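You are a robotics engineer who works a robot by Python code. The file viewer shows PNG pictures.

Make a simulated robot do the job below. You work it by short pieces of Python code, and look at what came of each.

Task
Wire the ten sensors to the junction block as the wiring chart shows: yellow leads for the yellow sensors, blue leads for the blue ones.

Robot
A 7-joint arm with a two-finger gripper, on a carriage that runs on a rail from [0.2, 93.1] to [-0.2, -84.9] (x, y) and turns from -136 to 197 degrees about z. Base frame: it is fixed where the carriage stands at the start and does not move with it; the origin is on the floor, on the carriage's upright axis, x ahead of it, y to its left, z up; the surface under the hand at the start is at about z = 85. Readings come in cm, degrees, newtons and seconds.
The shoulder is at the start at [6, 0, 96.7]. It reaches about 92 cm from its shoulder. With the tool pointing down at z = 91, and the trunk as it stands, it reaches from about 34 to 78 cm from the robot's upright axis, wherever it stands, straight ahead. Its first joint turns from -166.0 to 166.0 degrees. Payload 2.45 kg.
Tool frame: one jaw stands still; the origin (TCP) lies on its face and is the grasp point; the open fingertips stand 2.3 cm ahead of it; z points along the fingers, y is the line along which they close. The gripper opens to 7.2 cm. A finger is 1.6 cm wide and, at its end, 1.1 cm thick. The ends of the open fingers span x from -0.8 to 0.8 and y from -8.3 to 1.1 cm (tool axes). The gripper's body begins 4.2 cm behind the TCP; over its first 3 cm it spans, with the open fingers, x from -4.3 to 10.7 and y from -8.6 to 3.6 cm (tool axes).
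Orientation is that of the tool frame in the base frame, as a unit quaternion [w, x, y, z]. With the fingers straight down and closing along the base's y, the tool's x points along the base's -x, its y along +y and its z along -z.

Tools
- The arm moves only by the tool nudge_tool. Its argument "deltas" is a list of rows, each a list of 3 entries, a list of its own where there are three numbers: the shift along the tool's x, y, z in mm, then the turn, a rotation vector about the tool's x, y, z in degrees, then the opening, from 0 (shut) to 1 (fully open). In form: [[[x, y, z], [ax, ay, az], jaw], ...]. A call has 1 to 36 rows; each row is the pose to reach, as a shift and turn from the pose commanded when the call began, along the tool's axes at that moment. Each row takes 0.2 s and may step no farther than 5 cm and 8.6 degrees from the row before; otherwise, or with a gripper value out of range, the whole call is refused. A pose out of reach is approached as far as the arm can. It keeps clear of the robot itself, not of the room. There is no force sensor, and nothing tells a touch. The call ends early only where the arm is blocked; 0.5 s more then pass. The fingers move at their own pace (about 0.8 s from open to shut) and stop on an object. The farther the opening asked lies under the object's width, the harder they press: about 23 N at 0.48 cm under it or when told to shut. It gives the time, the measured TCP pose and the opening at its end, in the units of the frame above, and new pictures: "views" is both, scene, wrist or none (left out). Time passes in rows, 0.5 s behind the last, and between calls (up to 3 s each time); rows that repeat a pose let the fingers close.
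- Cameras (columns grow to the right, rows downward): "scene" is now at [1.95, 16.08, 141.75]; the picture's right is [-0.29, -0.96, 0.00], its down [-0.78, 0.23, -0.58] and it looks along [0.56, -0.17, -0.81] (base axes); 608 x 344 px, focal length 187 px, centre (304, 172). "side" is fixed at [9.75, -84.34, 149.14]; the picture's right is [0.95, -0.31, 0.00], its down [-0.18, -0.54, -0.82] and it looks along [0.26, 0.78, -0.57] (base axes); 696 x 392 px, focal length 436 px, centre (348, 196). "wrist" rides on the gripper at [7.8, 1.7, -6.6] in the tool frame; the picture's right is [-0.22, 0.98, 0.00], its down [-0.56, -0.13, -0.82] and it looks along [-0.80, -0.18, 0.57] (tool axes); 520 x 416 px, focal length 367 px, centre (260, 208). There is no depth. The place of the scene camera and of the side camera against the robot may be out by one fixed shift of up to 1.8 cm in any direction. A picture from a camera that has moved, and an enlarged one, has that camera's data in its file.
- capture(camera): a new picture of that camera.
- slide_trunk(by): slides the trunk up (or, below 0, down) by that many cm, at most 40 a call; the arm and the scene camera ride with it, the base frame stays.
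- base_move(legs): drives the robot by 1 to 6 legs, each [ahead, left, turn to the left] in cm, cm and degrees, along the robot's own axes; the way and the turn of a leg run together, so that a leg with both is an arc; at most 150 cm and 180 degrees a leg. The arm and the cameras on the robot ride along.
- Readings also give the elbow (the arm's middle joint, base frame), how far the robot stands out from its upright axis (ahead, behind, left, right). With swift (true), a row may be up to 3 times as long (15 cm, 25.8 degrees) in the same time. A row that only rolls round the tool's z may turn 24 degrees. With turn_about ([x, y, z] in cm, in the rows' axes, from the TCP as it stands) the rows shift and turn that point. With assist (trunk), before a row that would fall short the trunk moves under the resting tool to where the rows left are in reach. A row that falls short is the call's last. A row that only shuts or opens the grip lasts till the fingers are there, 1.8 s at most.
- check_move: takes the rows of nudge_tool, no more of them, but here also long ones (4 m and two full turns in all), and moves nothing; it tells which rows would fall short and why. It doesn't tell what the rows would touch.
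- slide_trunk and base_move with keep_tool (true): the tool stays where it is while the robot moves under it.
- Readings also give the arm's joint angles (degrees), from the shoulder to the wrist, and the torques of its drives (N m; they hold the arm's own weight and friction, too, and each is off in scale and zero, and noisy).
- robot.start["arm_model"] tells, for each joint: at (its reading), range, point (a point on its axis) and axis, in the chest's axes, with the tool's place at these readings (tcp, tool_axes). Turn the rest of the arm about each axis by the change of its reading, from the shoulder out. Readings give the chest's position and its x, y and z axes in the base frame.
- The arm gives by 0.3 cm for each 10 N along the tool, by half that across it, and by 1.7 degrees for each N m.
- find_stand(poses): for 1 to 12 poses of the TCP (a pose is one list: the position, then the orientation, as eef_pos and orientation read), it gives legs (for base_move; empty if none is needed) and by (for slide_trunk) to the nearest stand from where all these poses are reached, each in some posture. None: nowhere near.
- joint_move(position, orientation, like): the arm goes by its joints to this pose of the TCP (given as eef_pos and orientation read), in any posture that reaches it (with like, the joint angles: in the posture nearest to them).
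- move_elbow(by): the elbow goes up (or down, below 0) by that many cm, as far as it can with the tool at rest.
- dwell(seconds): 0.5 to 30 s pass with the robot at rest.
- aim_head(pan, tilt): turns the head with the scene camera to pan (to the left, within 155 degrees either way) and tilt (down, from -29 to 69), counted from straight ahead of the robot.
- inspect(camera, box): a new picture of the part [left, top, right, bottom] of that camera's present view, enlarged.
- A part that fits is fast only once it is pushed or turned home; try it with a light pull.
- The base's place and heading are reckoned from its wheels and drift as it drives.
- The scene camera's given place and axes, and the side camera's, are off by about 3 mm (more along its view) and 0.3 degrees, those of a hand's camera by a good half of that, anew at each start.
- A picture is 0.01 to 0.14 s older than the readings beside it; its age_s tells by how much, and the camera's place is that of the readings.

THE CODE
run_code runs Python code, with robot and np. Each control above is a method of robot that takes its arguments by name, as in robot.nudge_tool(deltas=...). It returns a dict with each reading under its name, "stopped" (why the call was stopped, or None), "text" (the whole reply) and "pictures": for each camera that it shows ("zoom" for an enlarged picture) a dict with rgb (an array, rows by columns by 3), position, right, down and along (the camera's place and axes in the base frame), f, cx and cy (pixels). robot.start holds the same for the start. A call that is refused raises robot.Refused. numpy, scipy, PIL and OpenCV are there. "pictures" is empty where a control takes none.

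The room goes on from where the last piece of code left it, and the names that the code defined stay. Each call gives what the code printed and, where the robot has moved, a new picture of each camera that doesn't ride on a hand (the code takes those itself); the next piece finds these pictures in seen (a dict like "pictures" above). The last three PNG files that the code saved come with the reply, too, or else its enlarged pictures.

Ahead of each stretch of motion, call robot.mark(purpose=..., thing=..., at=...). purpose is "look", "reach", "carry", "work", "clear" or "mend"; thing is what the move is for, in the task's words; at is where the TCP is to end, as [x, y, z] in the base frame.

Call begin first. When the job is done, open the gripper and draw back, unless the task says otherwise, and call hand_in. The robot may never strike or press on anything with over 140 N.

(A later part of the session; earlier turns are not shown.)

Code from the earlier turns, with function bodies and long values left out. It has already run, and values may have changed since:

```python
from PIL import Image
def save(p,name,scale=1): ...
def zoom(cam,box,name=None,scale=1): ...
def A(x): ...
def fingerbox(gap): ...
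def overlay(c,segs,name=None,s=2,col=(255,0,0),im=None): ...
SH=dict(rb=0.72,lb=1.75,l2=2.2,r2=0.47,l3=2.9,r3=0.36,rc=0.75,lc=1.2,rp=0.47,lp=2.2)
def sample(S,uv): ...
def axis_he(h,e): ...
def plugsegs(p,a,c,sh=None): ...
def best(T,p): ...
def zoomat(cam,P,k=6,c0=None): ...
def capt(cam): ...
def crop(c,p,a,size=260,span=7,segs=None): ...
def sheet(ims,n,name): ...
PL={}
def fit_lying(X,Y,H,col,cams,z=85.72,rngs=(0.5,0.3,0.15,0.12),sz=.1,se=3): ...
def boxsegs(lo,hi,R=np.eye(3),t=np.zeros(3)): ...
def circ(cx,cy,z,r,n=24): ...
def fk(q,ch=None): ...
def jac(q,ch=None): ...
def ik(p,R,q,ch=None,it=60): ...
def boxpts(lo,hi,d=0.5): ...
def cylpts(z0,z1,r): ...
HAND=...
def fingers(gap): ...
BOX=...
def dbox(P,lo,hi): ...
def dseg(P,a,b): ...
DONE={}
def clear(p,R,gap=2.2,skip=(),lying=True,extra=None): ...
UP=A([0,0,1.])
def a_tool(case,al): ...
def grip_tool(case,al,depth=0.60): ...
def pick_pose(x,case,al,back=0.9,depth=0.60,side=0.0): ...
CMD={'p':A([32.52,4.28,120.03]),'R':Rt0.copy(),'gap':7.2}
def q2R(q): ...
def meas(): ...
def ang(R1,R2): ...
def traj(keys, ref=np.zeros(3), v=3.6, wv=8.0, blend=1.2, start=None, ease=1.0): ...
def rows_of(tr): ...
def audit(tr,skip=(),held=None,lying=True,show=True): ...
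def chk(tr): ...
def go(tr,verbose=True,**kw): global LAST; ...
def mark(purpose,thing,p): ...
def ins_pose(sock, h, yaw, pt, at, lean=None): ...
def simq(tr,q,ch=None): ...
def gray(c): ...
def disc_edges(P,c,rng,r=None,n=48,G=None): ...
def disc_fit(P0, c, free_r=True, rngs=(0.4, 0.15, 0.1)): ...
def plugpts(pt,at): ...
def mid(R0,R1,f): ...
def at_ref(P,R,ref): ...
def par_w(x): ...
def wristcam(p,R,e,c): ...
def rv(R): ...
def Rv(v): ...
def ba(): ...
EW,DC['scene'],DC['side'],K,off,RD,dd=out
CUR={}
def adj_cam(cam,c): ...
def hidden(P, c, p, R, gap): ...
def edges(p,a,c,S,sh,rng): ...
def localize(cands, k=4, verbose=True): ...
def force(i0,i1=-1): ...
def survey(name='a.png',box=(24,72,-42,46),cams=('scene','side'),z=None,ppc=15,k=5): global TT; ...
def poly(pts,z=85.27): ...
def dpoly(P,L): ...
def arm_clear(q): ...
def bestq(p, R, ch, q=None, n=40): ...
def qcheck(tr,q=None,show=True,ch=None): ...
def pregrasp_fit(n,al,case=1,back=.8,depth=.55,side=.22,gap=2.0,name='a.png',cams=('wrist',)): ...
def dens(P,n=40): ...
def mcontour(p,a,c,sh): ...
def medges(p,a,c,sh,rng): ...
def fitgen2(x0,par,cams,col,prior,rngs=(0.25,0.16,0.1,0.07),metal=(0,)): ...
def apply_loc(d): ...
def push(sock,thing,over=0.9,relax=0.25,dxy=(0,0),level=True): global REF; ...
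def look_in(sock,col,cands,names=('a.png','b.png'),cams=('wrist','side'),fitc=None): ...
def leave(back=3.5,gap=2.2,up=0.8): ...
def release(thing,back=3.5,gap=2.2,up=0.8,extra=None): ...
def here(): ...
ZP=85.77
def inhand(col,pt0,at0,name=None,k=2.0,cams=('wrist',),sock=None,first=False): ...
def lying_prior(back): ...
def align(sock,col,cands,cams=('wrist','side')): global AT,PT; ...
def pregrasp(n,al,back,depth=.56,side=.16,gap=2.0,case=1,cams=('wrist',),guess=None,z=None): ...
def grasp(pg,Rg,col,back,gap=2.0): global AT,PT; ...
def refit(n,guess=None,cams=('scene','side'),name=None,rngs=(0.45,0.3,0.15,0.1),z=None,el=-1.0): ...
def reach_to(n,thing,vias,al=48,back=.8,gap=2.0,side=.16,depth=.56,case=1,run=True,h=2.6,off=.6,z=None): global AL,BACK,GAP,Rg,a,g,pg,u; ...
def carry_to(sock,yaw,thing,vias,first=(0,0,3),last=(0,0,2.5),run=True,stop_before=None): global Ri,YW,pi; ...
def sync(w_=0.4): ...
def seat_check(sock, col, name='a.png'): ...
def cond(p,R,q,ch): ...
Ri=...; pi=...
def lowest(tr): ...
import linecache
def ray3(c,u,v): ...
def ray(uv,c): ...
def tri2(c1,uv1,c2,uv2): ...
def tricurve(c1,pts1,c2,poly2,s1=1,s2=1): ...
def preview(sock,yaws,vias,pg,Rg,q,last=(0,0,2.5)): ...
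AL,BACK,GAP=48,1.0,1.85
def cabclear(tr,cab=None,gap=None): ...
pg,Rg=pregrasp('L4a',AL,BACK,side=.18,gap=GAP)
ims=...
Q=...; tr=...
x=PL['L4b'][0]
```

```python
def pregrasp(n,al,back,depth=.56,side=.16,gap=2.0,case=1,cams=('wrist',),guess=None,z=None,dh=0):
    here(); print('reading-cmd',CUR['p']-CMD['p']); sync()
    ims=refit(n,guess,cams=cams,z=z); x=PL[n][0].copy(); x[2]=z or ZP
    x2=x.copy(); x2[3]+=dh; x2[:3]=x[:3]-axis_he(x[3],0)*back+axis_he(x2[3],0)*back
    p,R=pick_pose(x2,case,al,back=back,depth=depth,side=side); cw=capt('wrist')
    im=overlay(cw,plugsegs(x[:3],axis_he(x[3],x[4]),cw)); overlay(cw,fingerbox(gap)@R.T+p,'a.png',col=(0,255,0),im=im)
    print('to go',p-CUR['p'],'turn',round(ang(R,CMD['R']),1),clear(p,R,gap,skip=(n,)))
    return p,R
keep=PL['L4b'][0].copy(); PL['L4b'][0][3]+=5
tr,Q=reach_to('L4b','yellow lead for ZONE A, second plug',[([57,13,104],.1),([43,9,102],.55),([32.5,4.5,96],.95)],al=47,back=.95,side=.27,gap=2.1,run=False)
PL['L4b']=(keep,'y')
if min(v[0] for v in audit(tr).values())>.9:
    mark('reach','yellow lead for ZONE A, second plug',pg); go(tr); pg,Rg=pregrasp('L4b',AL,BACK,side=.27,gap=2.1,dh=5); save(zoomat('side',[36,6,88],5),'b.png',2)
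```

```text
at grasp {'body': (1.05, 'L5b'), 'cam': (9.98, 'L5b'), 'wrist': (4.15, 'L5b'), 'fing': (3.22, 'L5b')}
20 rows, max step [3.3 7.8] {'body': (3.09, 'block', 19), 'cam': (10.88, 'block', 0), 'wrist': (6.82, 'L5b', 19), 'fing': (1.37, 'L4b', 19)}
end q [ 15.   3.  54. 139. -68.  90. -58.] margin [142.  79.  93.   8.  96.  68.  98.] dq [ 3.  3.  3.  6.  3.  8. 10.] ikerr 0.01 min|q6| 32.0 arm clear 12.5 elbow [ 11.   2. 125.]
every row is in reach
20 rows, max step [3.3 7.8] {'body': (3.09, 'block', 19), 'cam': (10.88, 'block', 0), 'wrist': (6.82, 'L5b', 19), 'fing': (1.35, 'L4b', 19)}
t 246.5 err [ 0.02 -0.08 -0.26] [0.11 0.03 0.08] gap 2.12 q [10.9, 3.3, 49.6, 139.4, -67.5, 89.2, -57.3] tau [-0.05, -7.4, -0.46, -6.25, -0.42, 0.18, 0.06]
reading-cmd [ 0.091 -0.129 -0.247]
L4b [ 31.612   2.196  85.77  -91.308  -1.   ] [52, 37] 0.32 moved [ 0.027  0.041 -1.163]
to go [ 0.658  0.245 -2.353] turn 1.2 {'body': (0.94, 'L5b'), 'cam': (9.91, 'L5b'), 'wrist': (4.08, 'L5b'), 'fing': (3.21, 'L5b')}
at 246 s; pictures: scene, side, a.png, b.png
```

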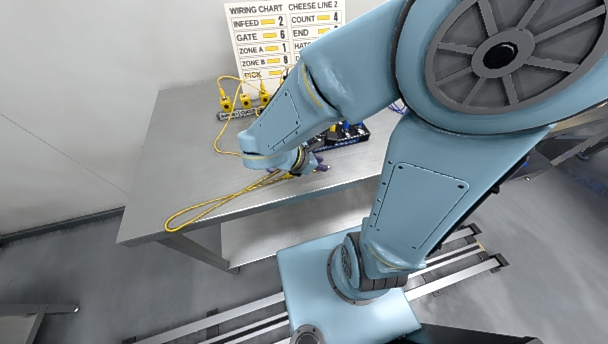

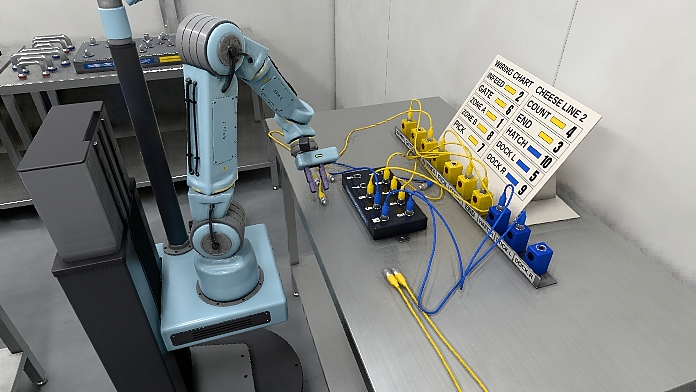

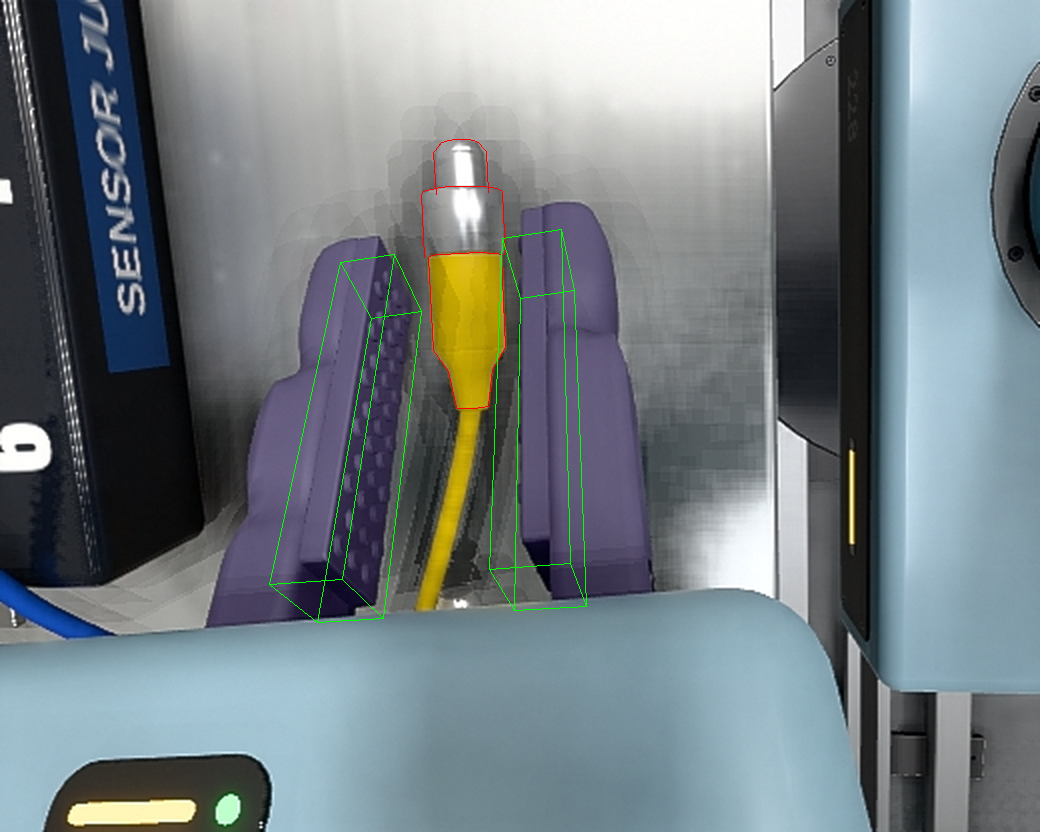

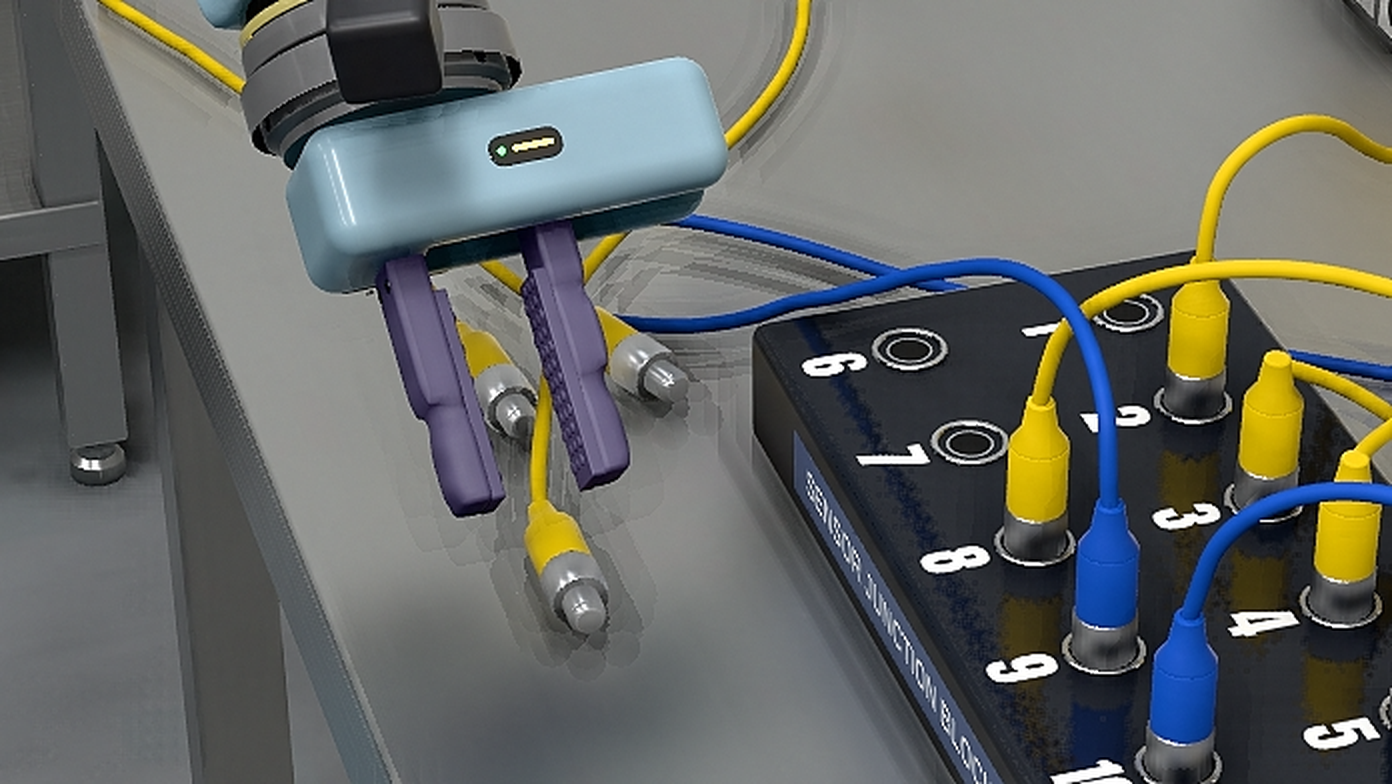

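```python
grasp(pg,Rg,'y',BACK,gap=2.1); PL.pop('L4b')
for yw in (-35,-20,28):
    tr,Q=carry_to(K['B'][0],yw,'yellow lead for ZONE A into socket 1',[([34,4,96.5],.25),([45,6,100],.85)],run=False); print(Q[::3,:7].round())
```

```text
t 248.0 err [ 0.12 -0.02 -0.02] [ 0.07 -0.   -0.25] gap 1.36 q [12.9, 10.3, 53.9, 140.0, -71.0, 90.3, -49.4] tau [-0.25, -8.43, 0.48, -5.39, -0.39, 0.34, 0.07]
reading-cmd [ 0.164 -0.065 -0.061]
in hand [ 0.169 -0.692  2.506] axial,depth,lat [-0.111  0.072 -0.077] tilt [-0.143 -0.873] [19, 27] 0.4 
seated {'body': (4.87, 'block'), 'cam': (4.35, 'L5a'), 'wrist': (7.53, 'block'), 'fing': (0.85, 'block')}
23 rows, max step [2.  7.7] {'body': (2.2, 'block', 0), 'cam': (5.8, 'L5a', 22), 'wrist': (5.75, 'L5b', 0), 'fing': (2.13, '2', 22), 'plug': (0.8, 'block', 22)}
end q [ 29.   6.  56. 126. -77.  55.  91.] margin [133.  76.  91.   7.  87.  73.  81.] dq [ 2.  4.  2.  3.  8.  3. 16.] ikerr 0.01 min|q6| 55.0 arm clear 12.5 elbow [ 13.  -0. 125.]
every row is in reach
[[ 13.  10.  54. 140. -71.  91. -50.]
 [ 18.  -0.  52. 134. -64.  91. -57.]
 [ 21.  -7.  48. 126. -56.  89. -50.]
 [ 24.  -8.  47. 122. -50.  83. -32.]
 [ 26.  -7.  47. 119. -47.  76. -10.]
 [ 28.  -7.  48. 117. -46.  68.  14.]
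 [ 30.  -4.  52. 118. -52.  60.  46.]
 [ 30.   4.  56. 125. -73.  55.  87.]]
seated {'body': (4.27, '8'), 'cam': (3.42, 'L5a'), 'wrist': (7.05, 'block'), 'fing': (0.85, 'block')}
22 rows, max step [2.1 7.6] {'body': (2.18, 'block', 0), 'cam': (4.39, 'block', 21), 'wrist': (5.73, 'L5b', 0), 'fing': (1.98, '2', 21), 'plug': (0.8, 'block', 21)}
end q [ 51.  -1.  71. 130. -68.  33.  81.] margin [113.  74.  76.   7.  93.  73.  91.] dq [ 6.  4.  7.  3. 11.  7. 19.] ikerr 0.0 min|q6| 32.0 arm clear 12.5 elbow [  9.   2. 125.]
every row is in reach
[[ 13.  10.  54. 140. -71.  91. -50.]
 [ 18.  -1.  52. 133. -63.  90. -58.]
 [ 22.  -9.  47. 125. -52.  87. -55.]
 [ 24. -10.  44. 122. -44.  78. -39.]
 [ 27. -10.  43. 120. -37.  68. -20.]
 [ 30. -10.  45. 119. -33.  56.   3.]
 [ 38.  -8.  53. 124. -38.  39.  38.]
 [ 51.  -1.  70. 130. -66.  33.  80.]]
seated {'body': (1.66, '3'), 'cam': (2.23, 'block'), 'wrist': (4.91, '8'), 'fing': (0.7, '2')}
18 rows, max step [2.7 7.8] {'body': (2.22, 'block', 0), 'cam': (3.63, 'block', 17), 'wrist': (5.79, 'L5b', 0), 'fing': (1.38, '2', 17), 'plug': (0.8, 'block', 17)}
end q [ 20.  -3.  18. 133.  54.  27. -87.] margin [138.  73.  93.   7.  93.  73.  85.] dq [ 3.  6.  4.  4. 16.  9.  9.] ikerr 0.01 min|q6| 27.0 arm clear 12.5 elbow [  8.   0. 125.]
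every row is in reach
[[ 13.  10.  54. 140. -71.  91. -50.]
 [ 21.  -4.  51. 132. -58.  86. -65.]
 [ 24. -11.  41. 123. -39.  80. -72.]
 [ 25. -11.  33. 119. -21.  69. -67.]
 [ 26. -10.  27. 119.   0.  56. -64.]
 [ 22.  -6.  20. 128.  36.  34. -73.]
 [ 20.  -3.  18. 133.  54.  27. -87.]]
at 248 s; pictures: scene, side, a.png
```

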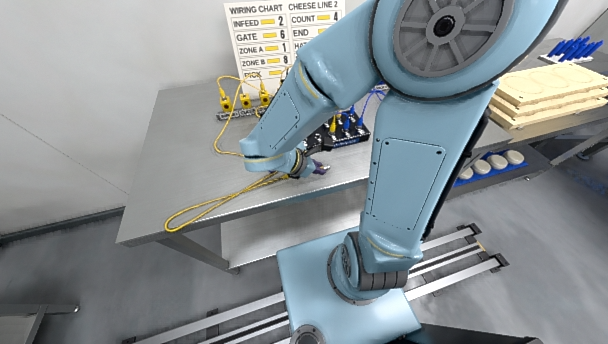

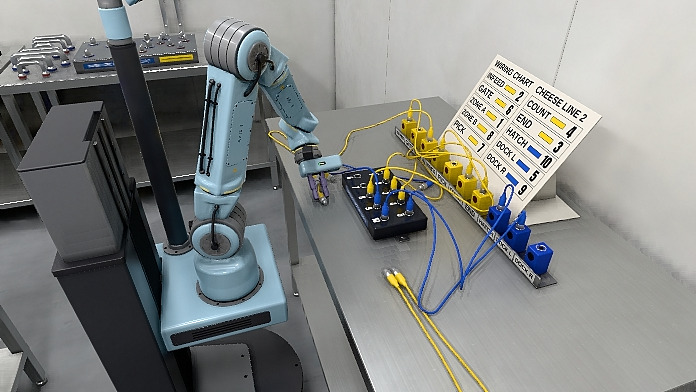

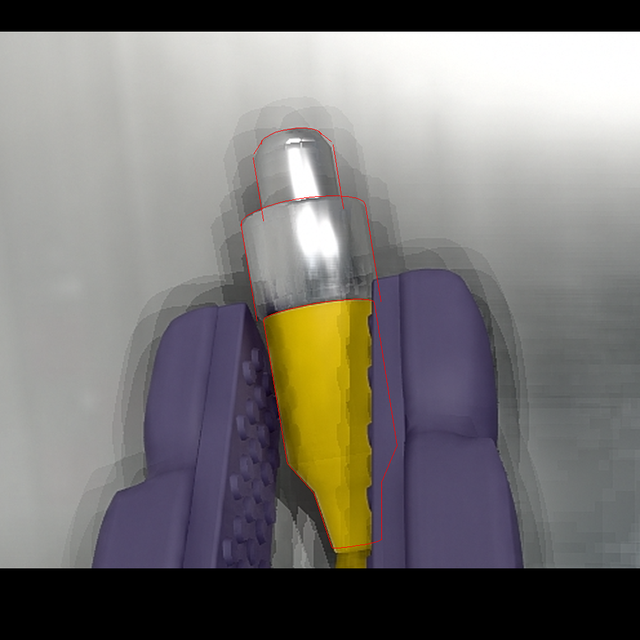

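```python
tr,Q=carry_to(K['B'][0],28,'yellow lead for ZONE A into socket 1',[([34.5,4.5,96],.25),([45,6,99.5],.85)],run=True)
O=align(K['B'][0],'y',[('B',i) for i in (0,5)]+[('S',1)]); survey('s.png',box=(24,66,-4,46),cams=('scene',),ppc=26,k=6); zoom('side',[270,100,450,260],'b.png',2);
```

```text
seated {'body': (1.66, '3'), 'cam': (2.23, 'block'), 'wrist': (4.91, '8'), 'fing': (0.7, '2')}
18 rows, max step [2.5 7.8] {'body': (2.22, 'block', 0), 'cam': (3.63, 'block', 17), 'wrist': (5.78, 'L5b', 0), 'fing': (1.38, '2', 17), 'plug': (0.8, 'block', 17)}
end q [ 20.  -3.  18. 133.  54.  27. -87.] margin [138.  74.  93.   7.  93.  73.  85.] dq [ 3.  5.  3.  4. 16.  8.  9.] ikerr 0.01 min|q6| 27.0 arm clear 12.5 elbow [  8.   0. 125.]
every row is in reach
t 252.4 err [-0.02  0.05  0.19] [-0.02 -0.09 -0.22] gap 1.36 q [16.7, -2.7, 15.3, 133.0, 54.0, 25.9, -86.2] tau [-0.65, -8.72, -0.6, -7.89, 0.1, -0.36, -0.12]
   B 0 [0.271 0.071] 0.544 48
   S 1 [0.693 0.198] 0.764 15
  shift [ 0.009  0.005 -0.113 -0.003  0.011  0.   ] n 1 chi2 0.7
reading-cmd [0.003 0.12  0.12 ] true-cmd [0.012 0.125 0.005]
in hand [-0.166 -0.617  1.887] axial,depth,lat [-0.685 -0.161 -0.002] tilt [-0.029 -1.691] [11, 0, 14] 0.74 ('tip-socket', array([-0.146,  0.075,  1.623]), 'lean', array([ 0.385, -0.792]))
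at 252 s; pictures: scene, side, a.png, s.png, b.png
```

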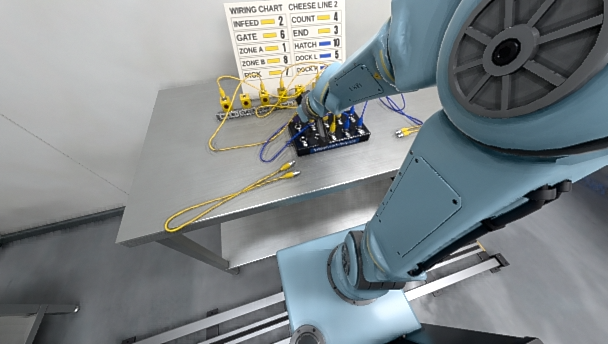

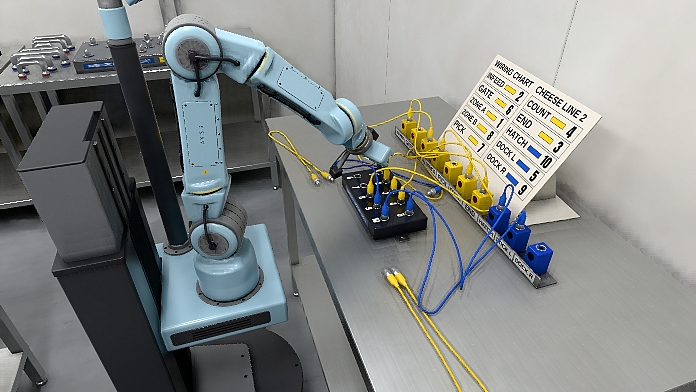

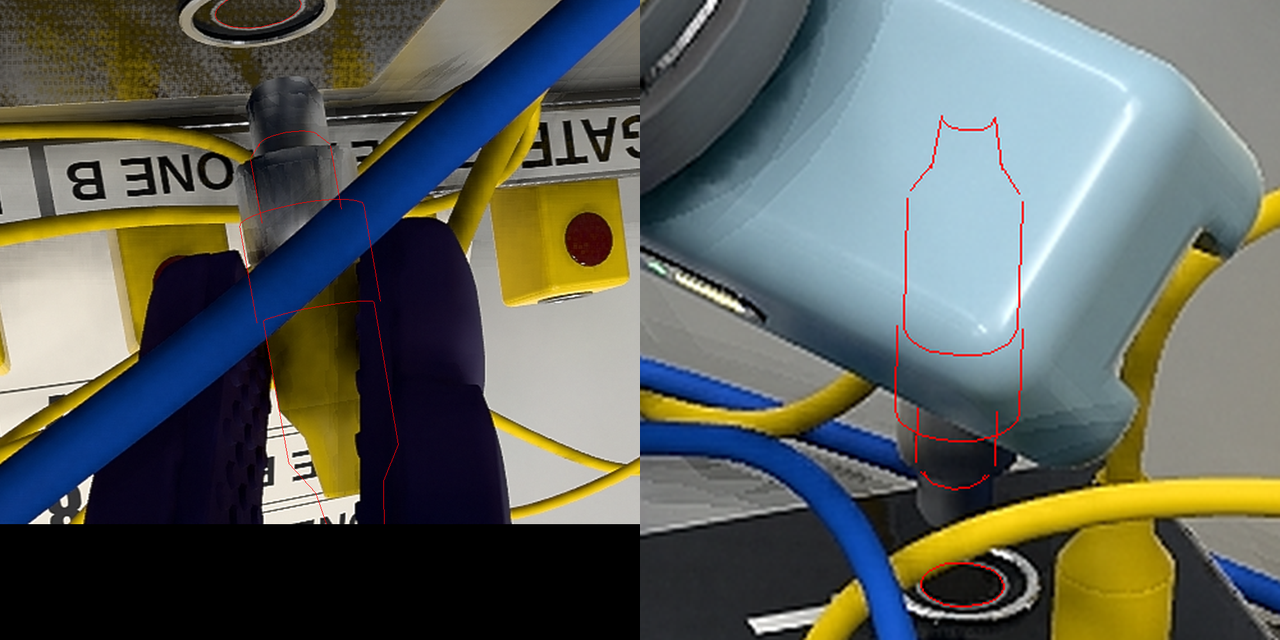

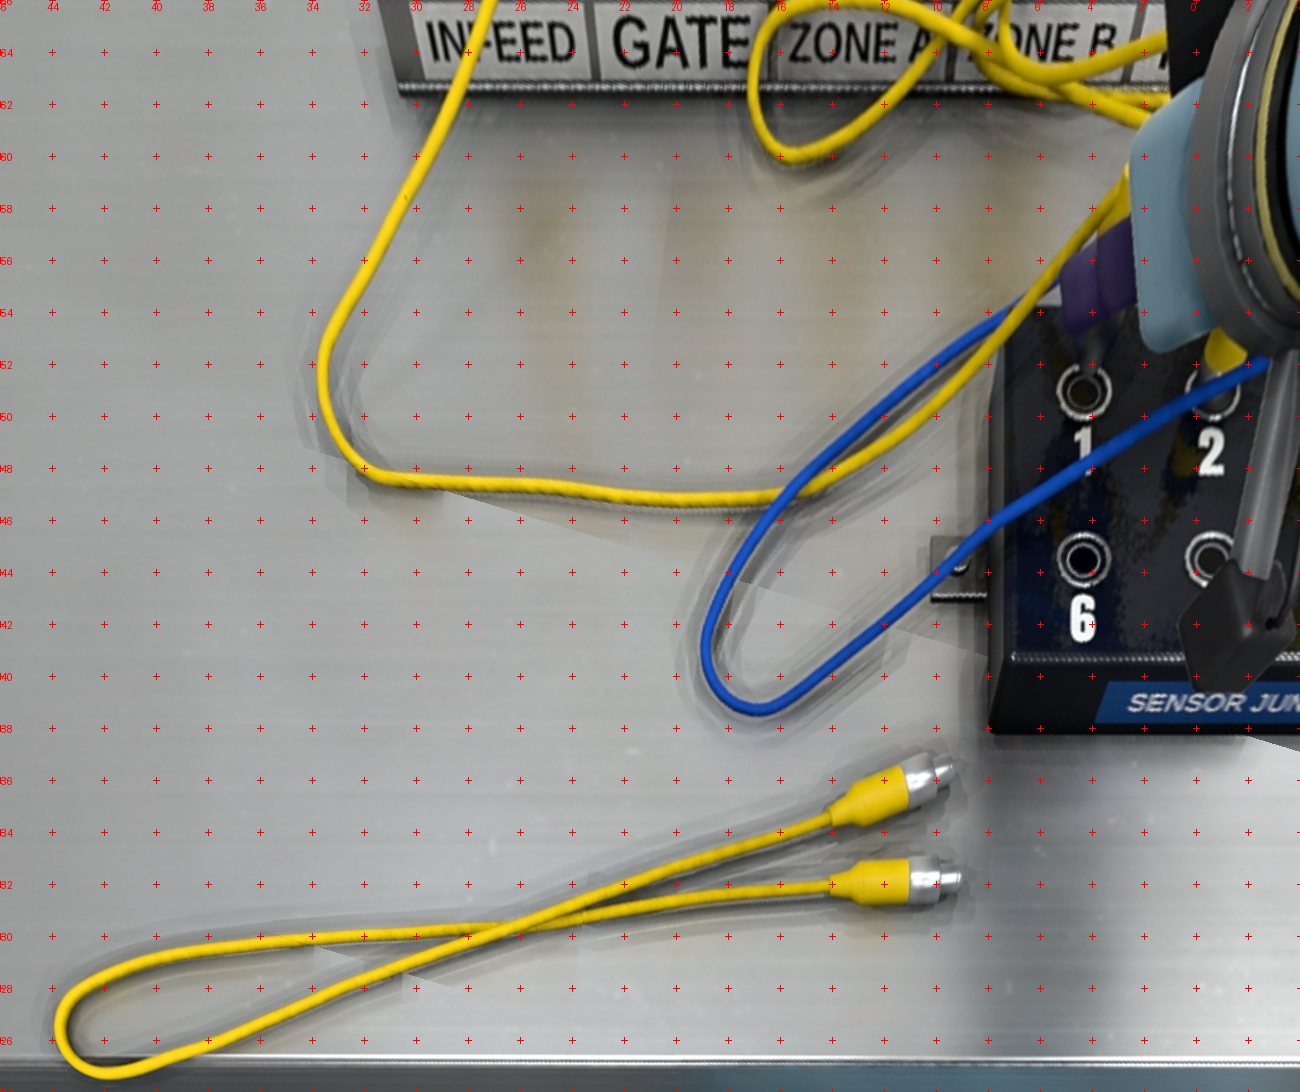

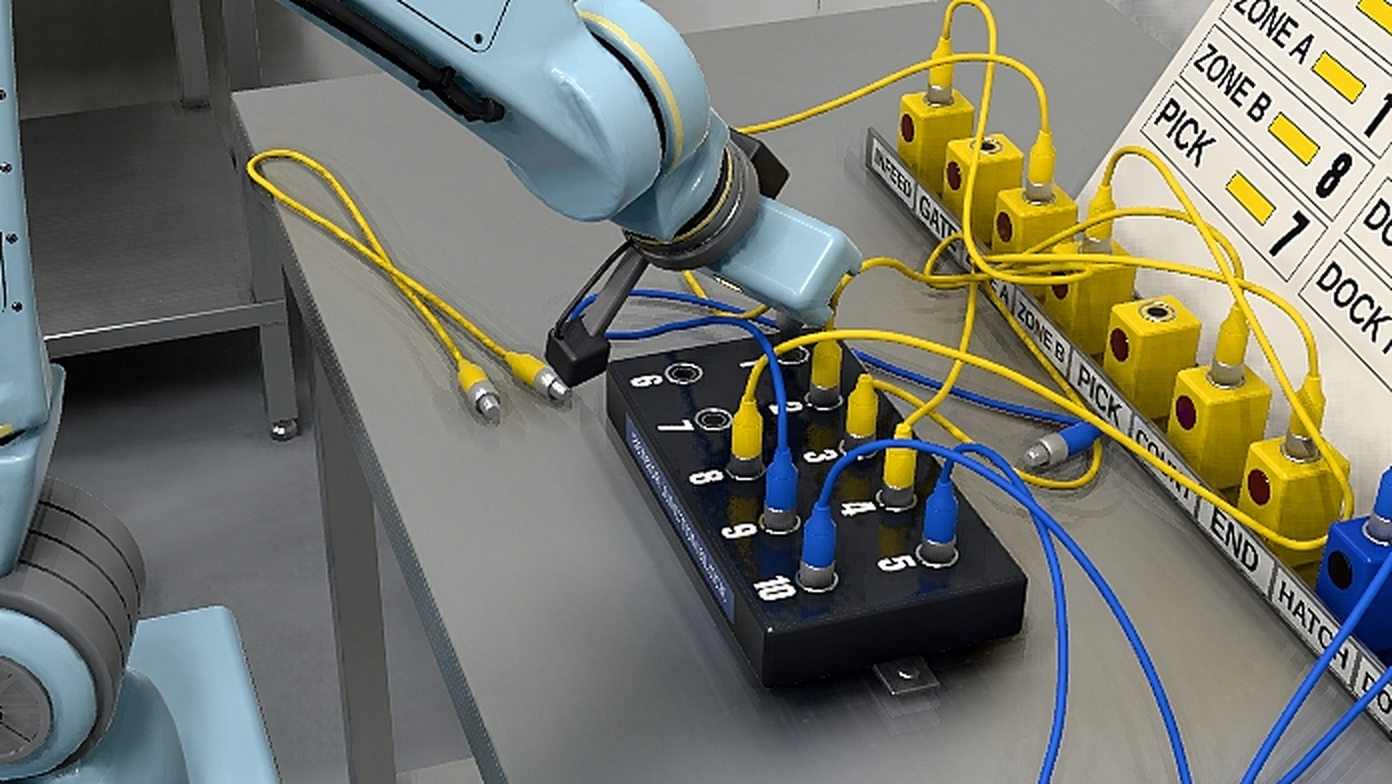

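```python
AT=Ri.T@(-UP); PT=Ri.T@(K['B'][0]+UP*(1.85+SH['lc'])-pi); print(PT,AT)
def showhand(sock,name='a.png'):
    P_=CUR['p']+CUR['R']@PT; a_=CUR['R']@AT; Z=[zoomat('wrist',P_,2.0),zoomat('side',P_,6)]
    print('tip-socket',P_+a_*SH['lp']-sock,'lean',np.degrees(a_[:2]))
    sheet([crop(z,P_+a_*1.3,a_,640,6,plugsegs(P_,a_,z)+list(circ(*sock,RD))) for z in Z],2,name)
showhand(K['B'][0])
```

```text
[ 0.169 -0.692  2.506] [ 0.665 -0.015  0.747]
tip-socket [0.015 0.117 0.936] lean [ 0.041 -0.05 ]
at 252 s; pictures: a.png
```

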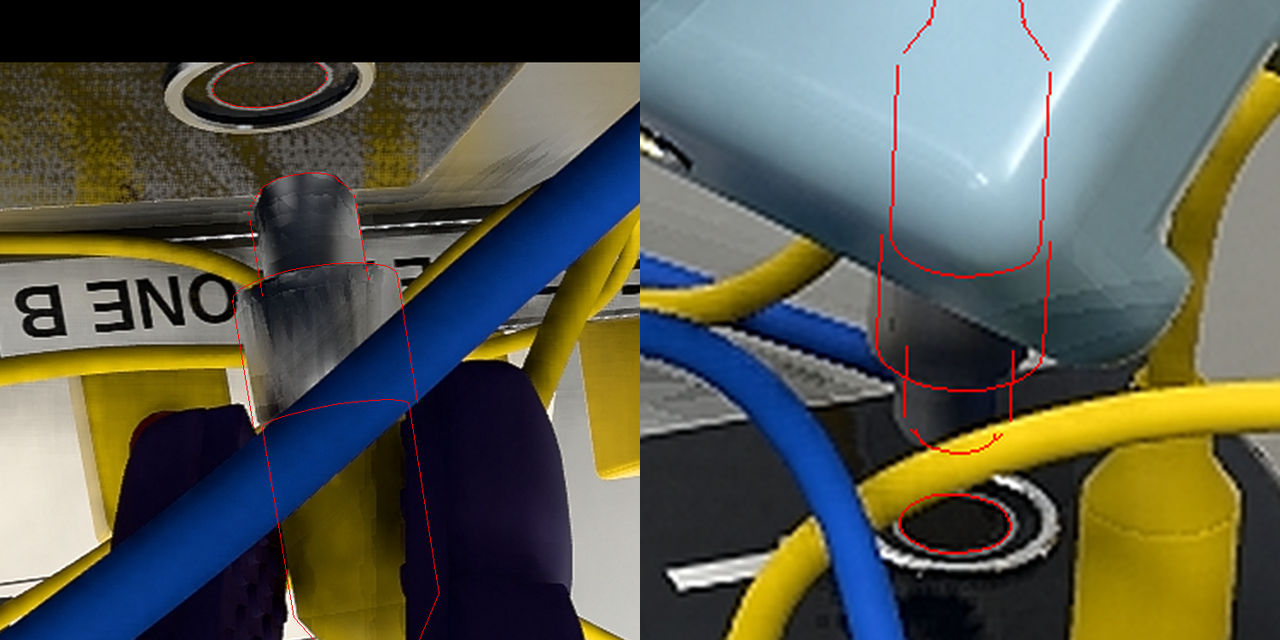

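```python
push(K['B'][0],'yellow lead for ZONE A into socket 1',level=False,dxy=(0.08,0.0)); seat_check(K['B'][0],'y'); save(capt('wrist'),'c.png',2)
```

```text
seated clearance {'body': (1.45, '3'), 'cam': (2.07, 'block'), 'wrist': (4.62, '8'), 'fing': (0.85, 'block')}
t 254.6 err [-0.2   0.08  0.29] [ 0.15 -0.54 -0.09] gap 1.36 q [16.1, -0.7, 14.7, 135.2, 64.5, 23.6, -96.4] tau [-0.24, -6.61, -0.74, -5.82, 0.11, -0.18, -0.18]
force [ 0.094 -0.685  4.908]
collar above socket (side) 0.0 [0] 0.0 | hand: 0.05
at 255 s; pictures: scene, side, a.png, c.png
```

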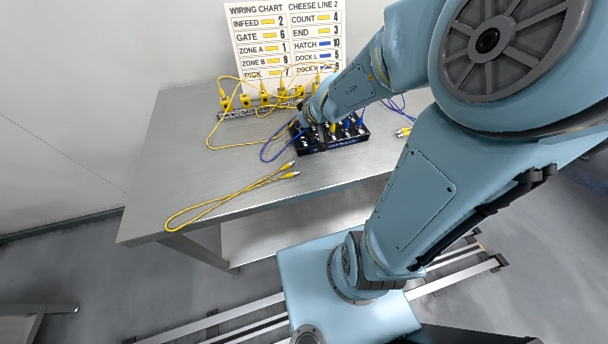

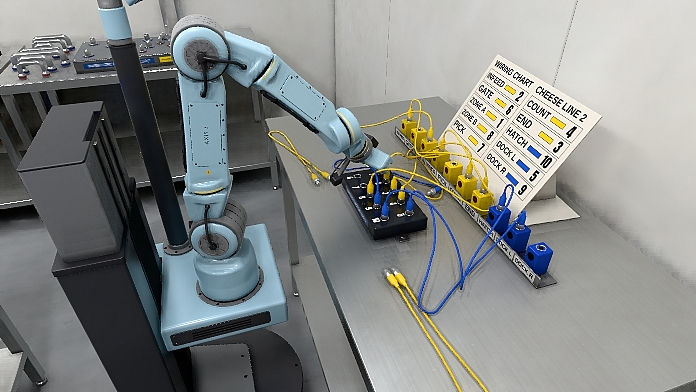

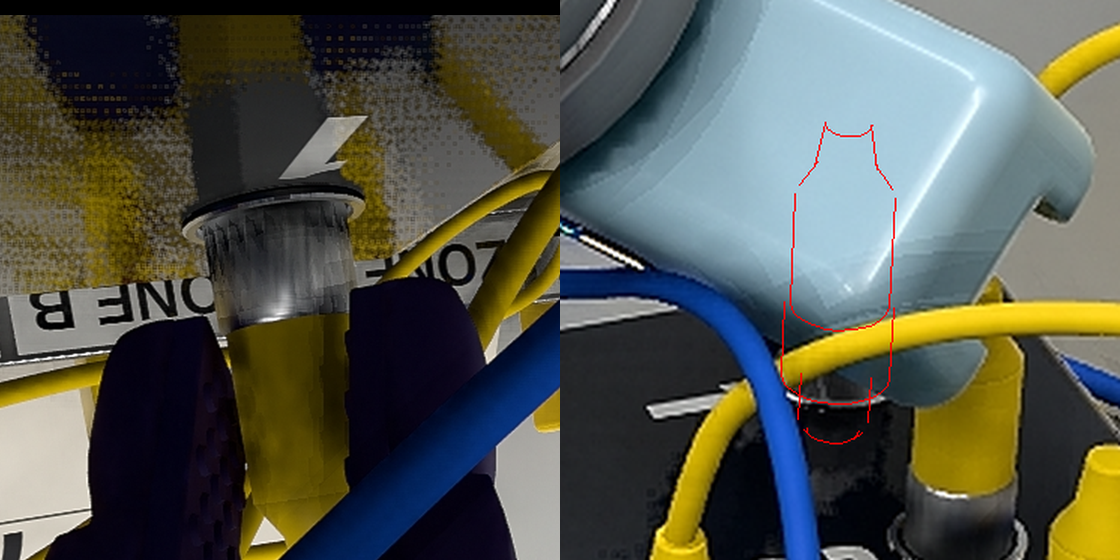

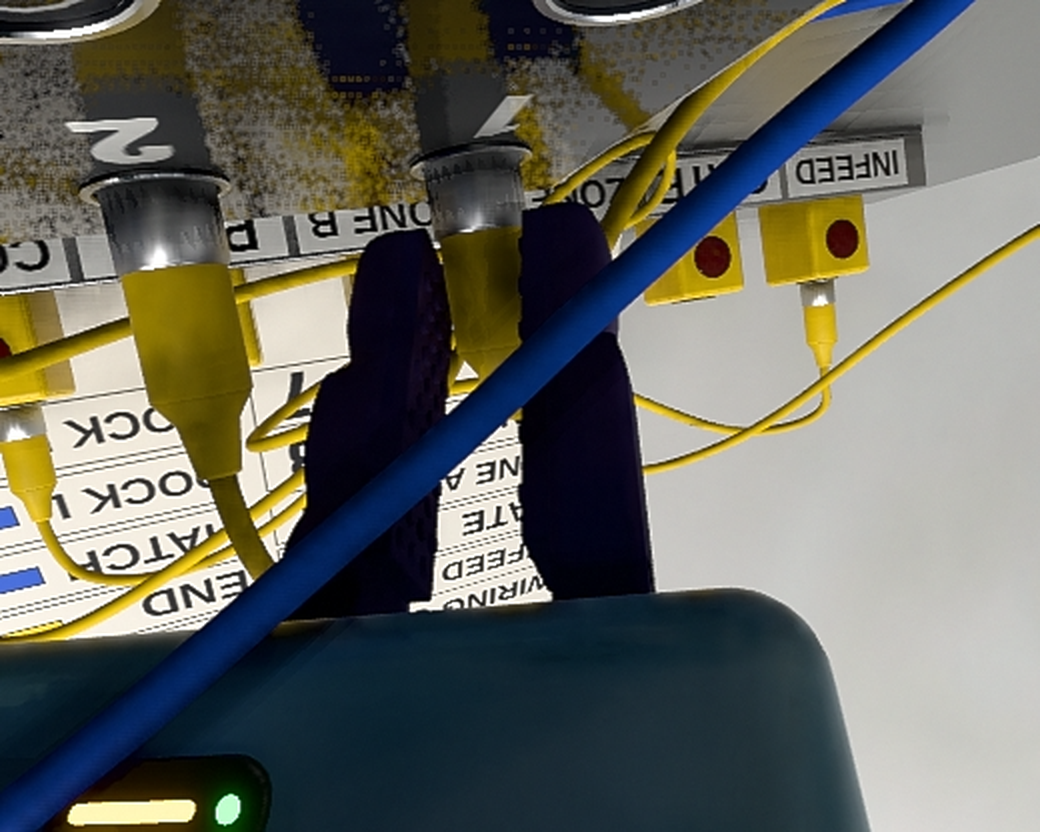

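```python
DONE['1']=K['B'][0]
release('yellow lead for ZONE A',back=3.5,up=3.5); here(); sync()
survey('s.png',box=(24,66,-14,36),cams=('scene',),ppc=26,k=6); zoom('side',[300,120,480,240],'b.png',2); save(capt('wrist'),'c.png',2)
```

```text
t 256.5 err [-0.07 -0.17  0.17] [ 0.22  0.   -0.27] gap 2.24 q [19.2, -9.2, 13.4, 130.5, 40.8, 36.4, -78.7] tau [0.05, -5.88, -0.83, -8.71, 0.17, -0.29, -0.1]
at 256 s; pictures: scene, side, s.png, b.png, c.png
```

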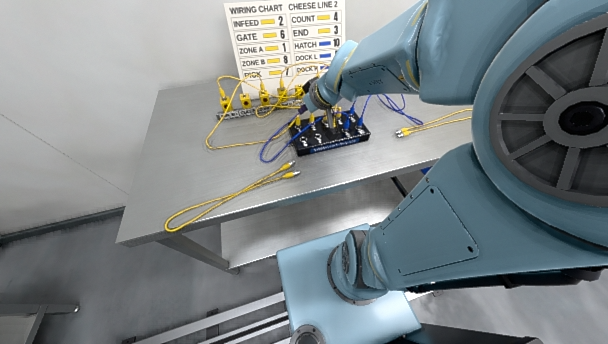

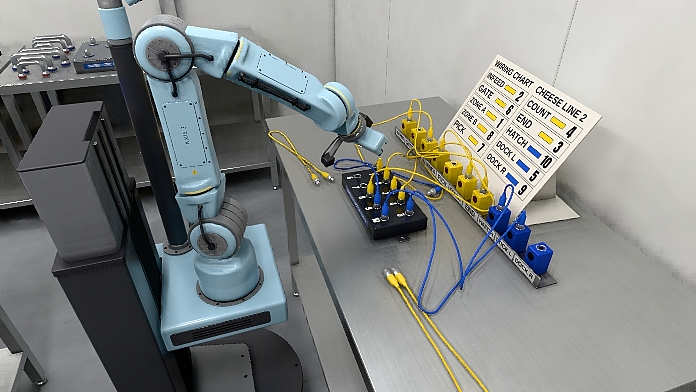

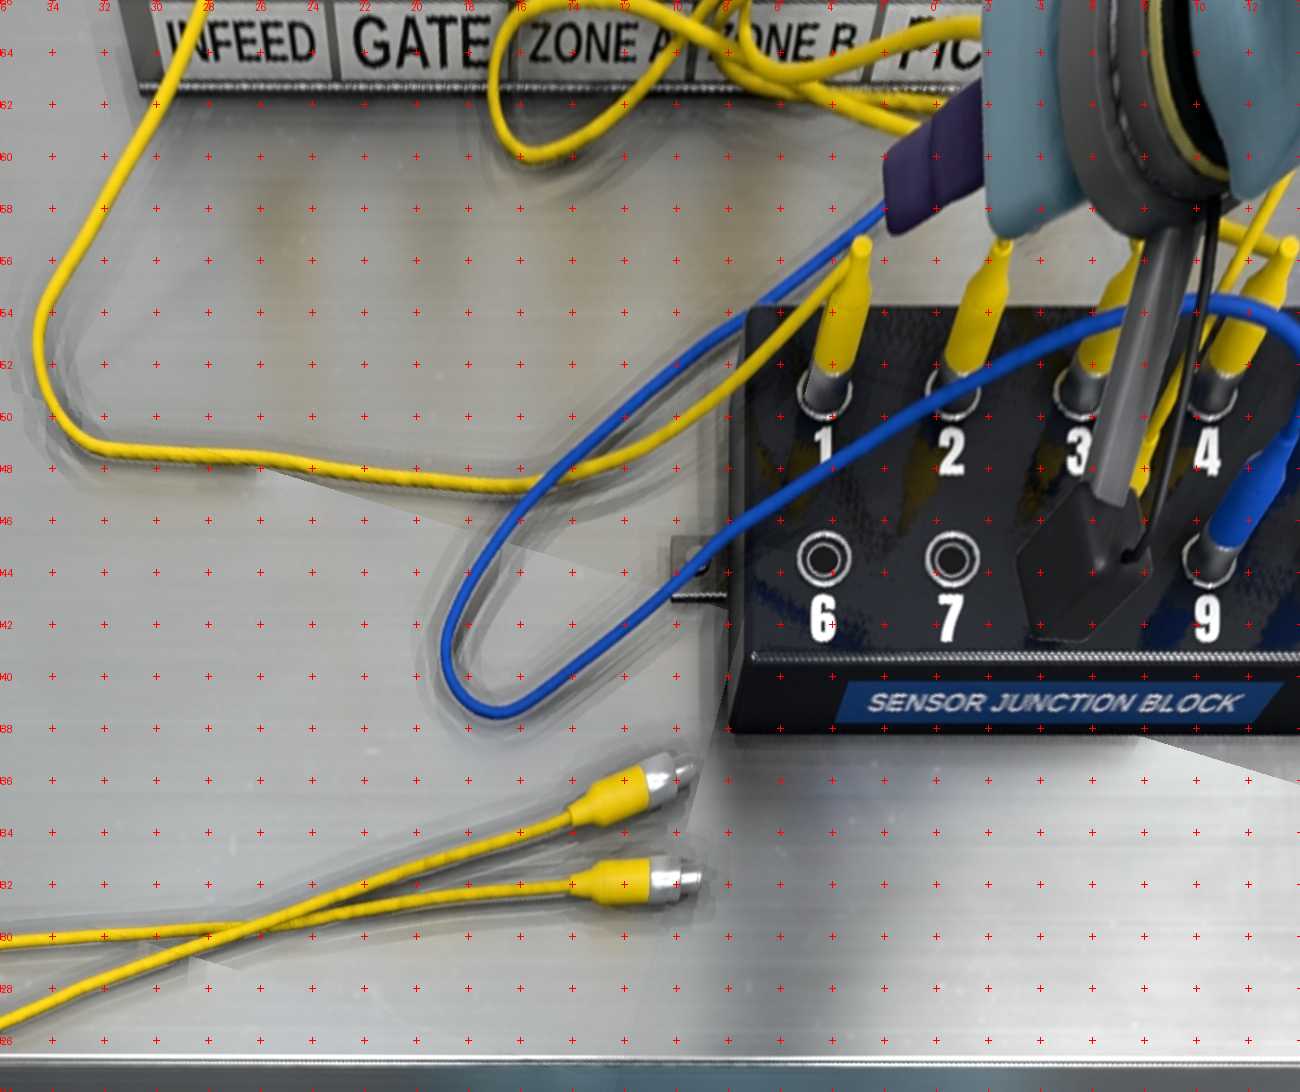

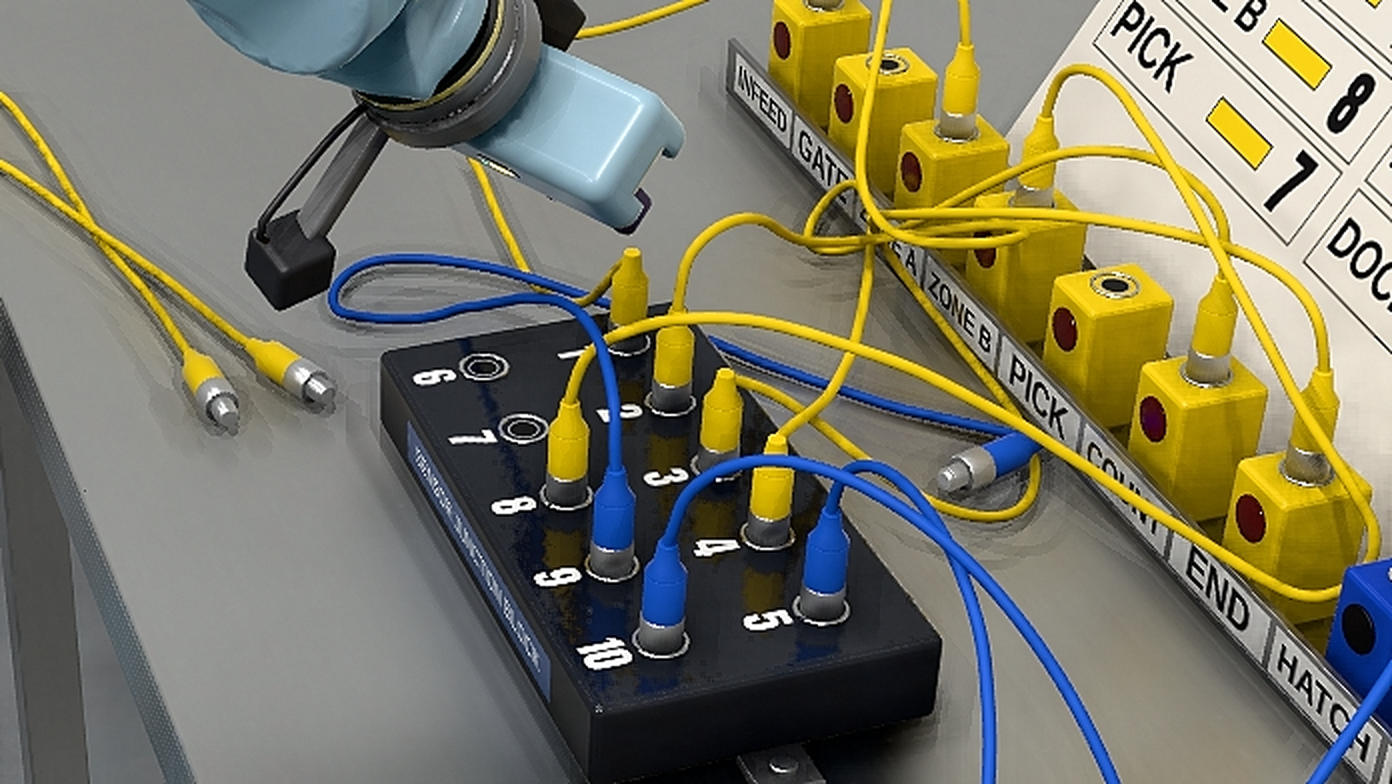

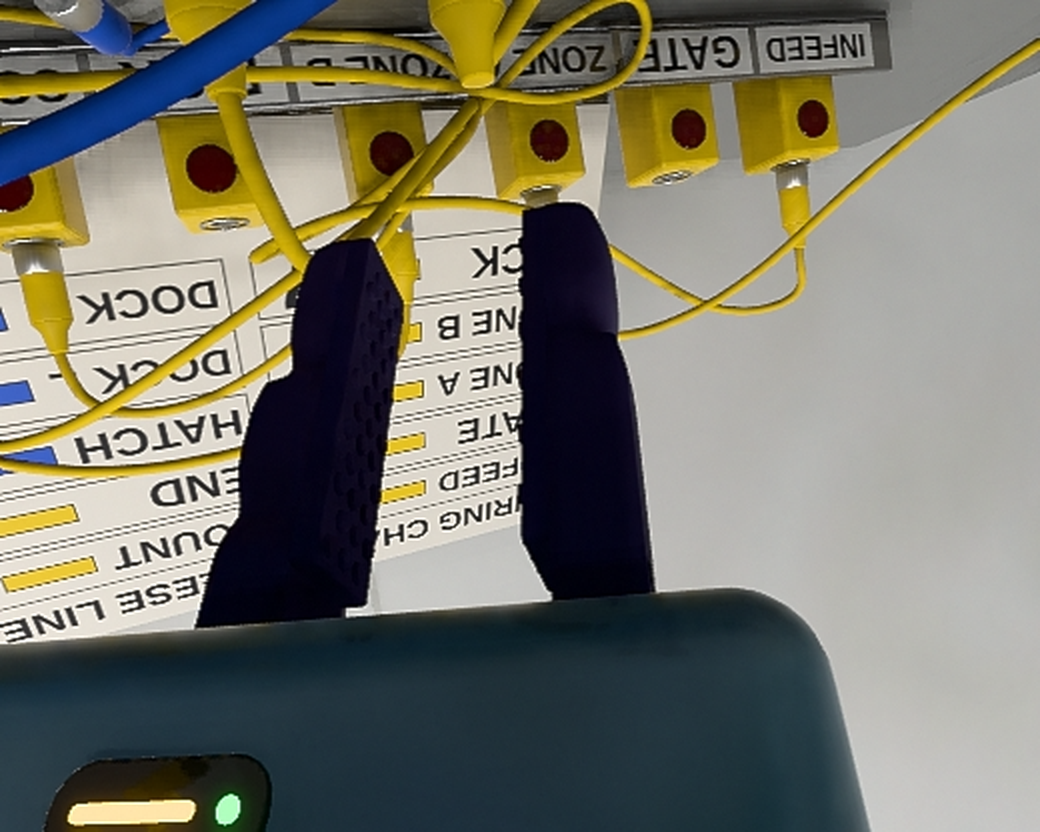

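```python
z1=zoomat('scene',[52,8,87],6); z2=zoomat('side',[52,8,87],6)
sheet([Image.fromarray(z1['rgb']).resize((1216,688),Image.LANCZOS),Image.fromarray(z2['rgb']).resize((1216,688),Image.LANCZOS)],1,'b.png')
s1=A([1216/z1['rgb'].shape[1],688/z1['rgb'].shape[0]]); s2=A([1216/z2['rgb'].shape[1],688/z2['rgb'].shape[0]])
refit('L3a',(58.5,-4,-165),cams=('side',),name='a.png');
```

```text
L3a [  59.356   -3.279   85.77  -165.659   -1.   ] [39] 0.33 moved [ 0.829 -2.999 -0.681]
at 256 s; pictures: b.png, a.png
```

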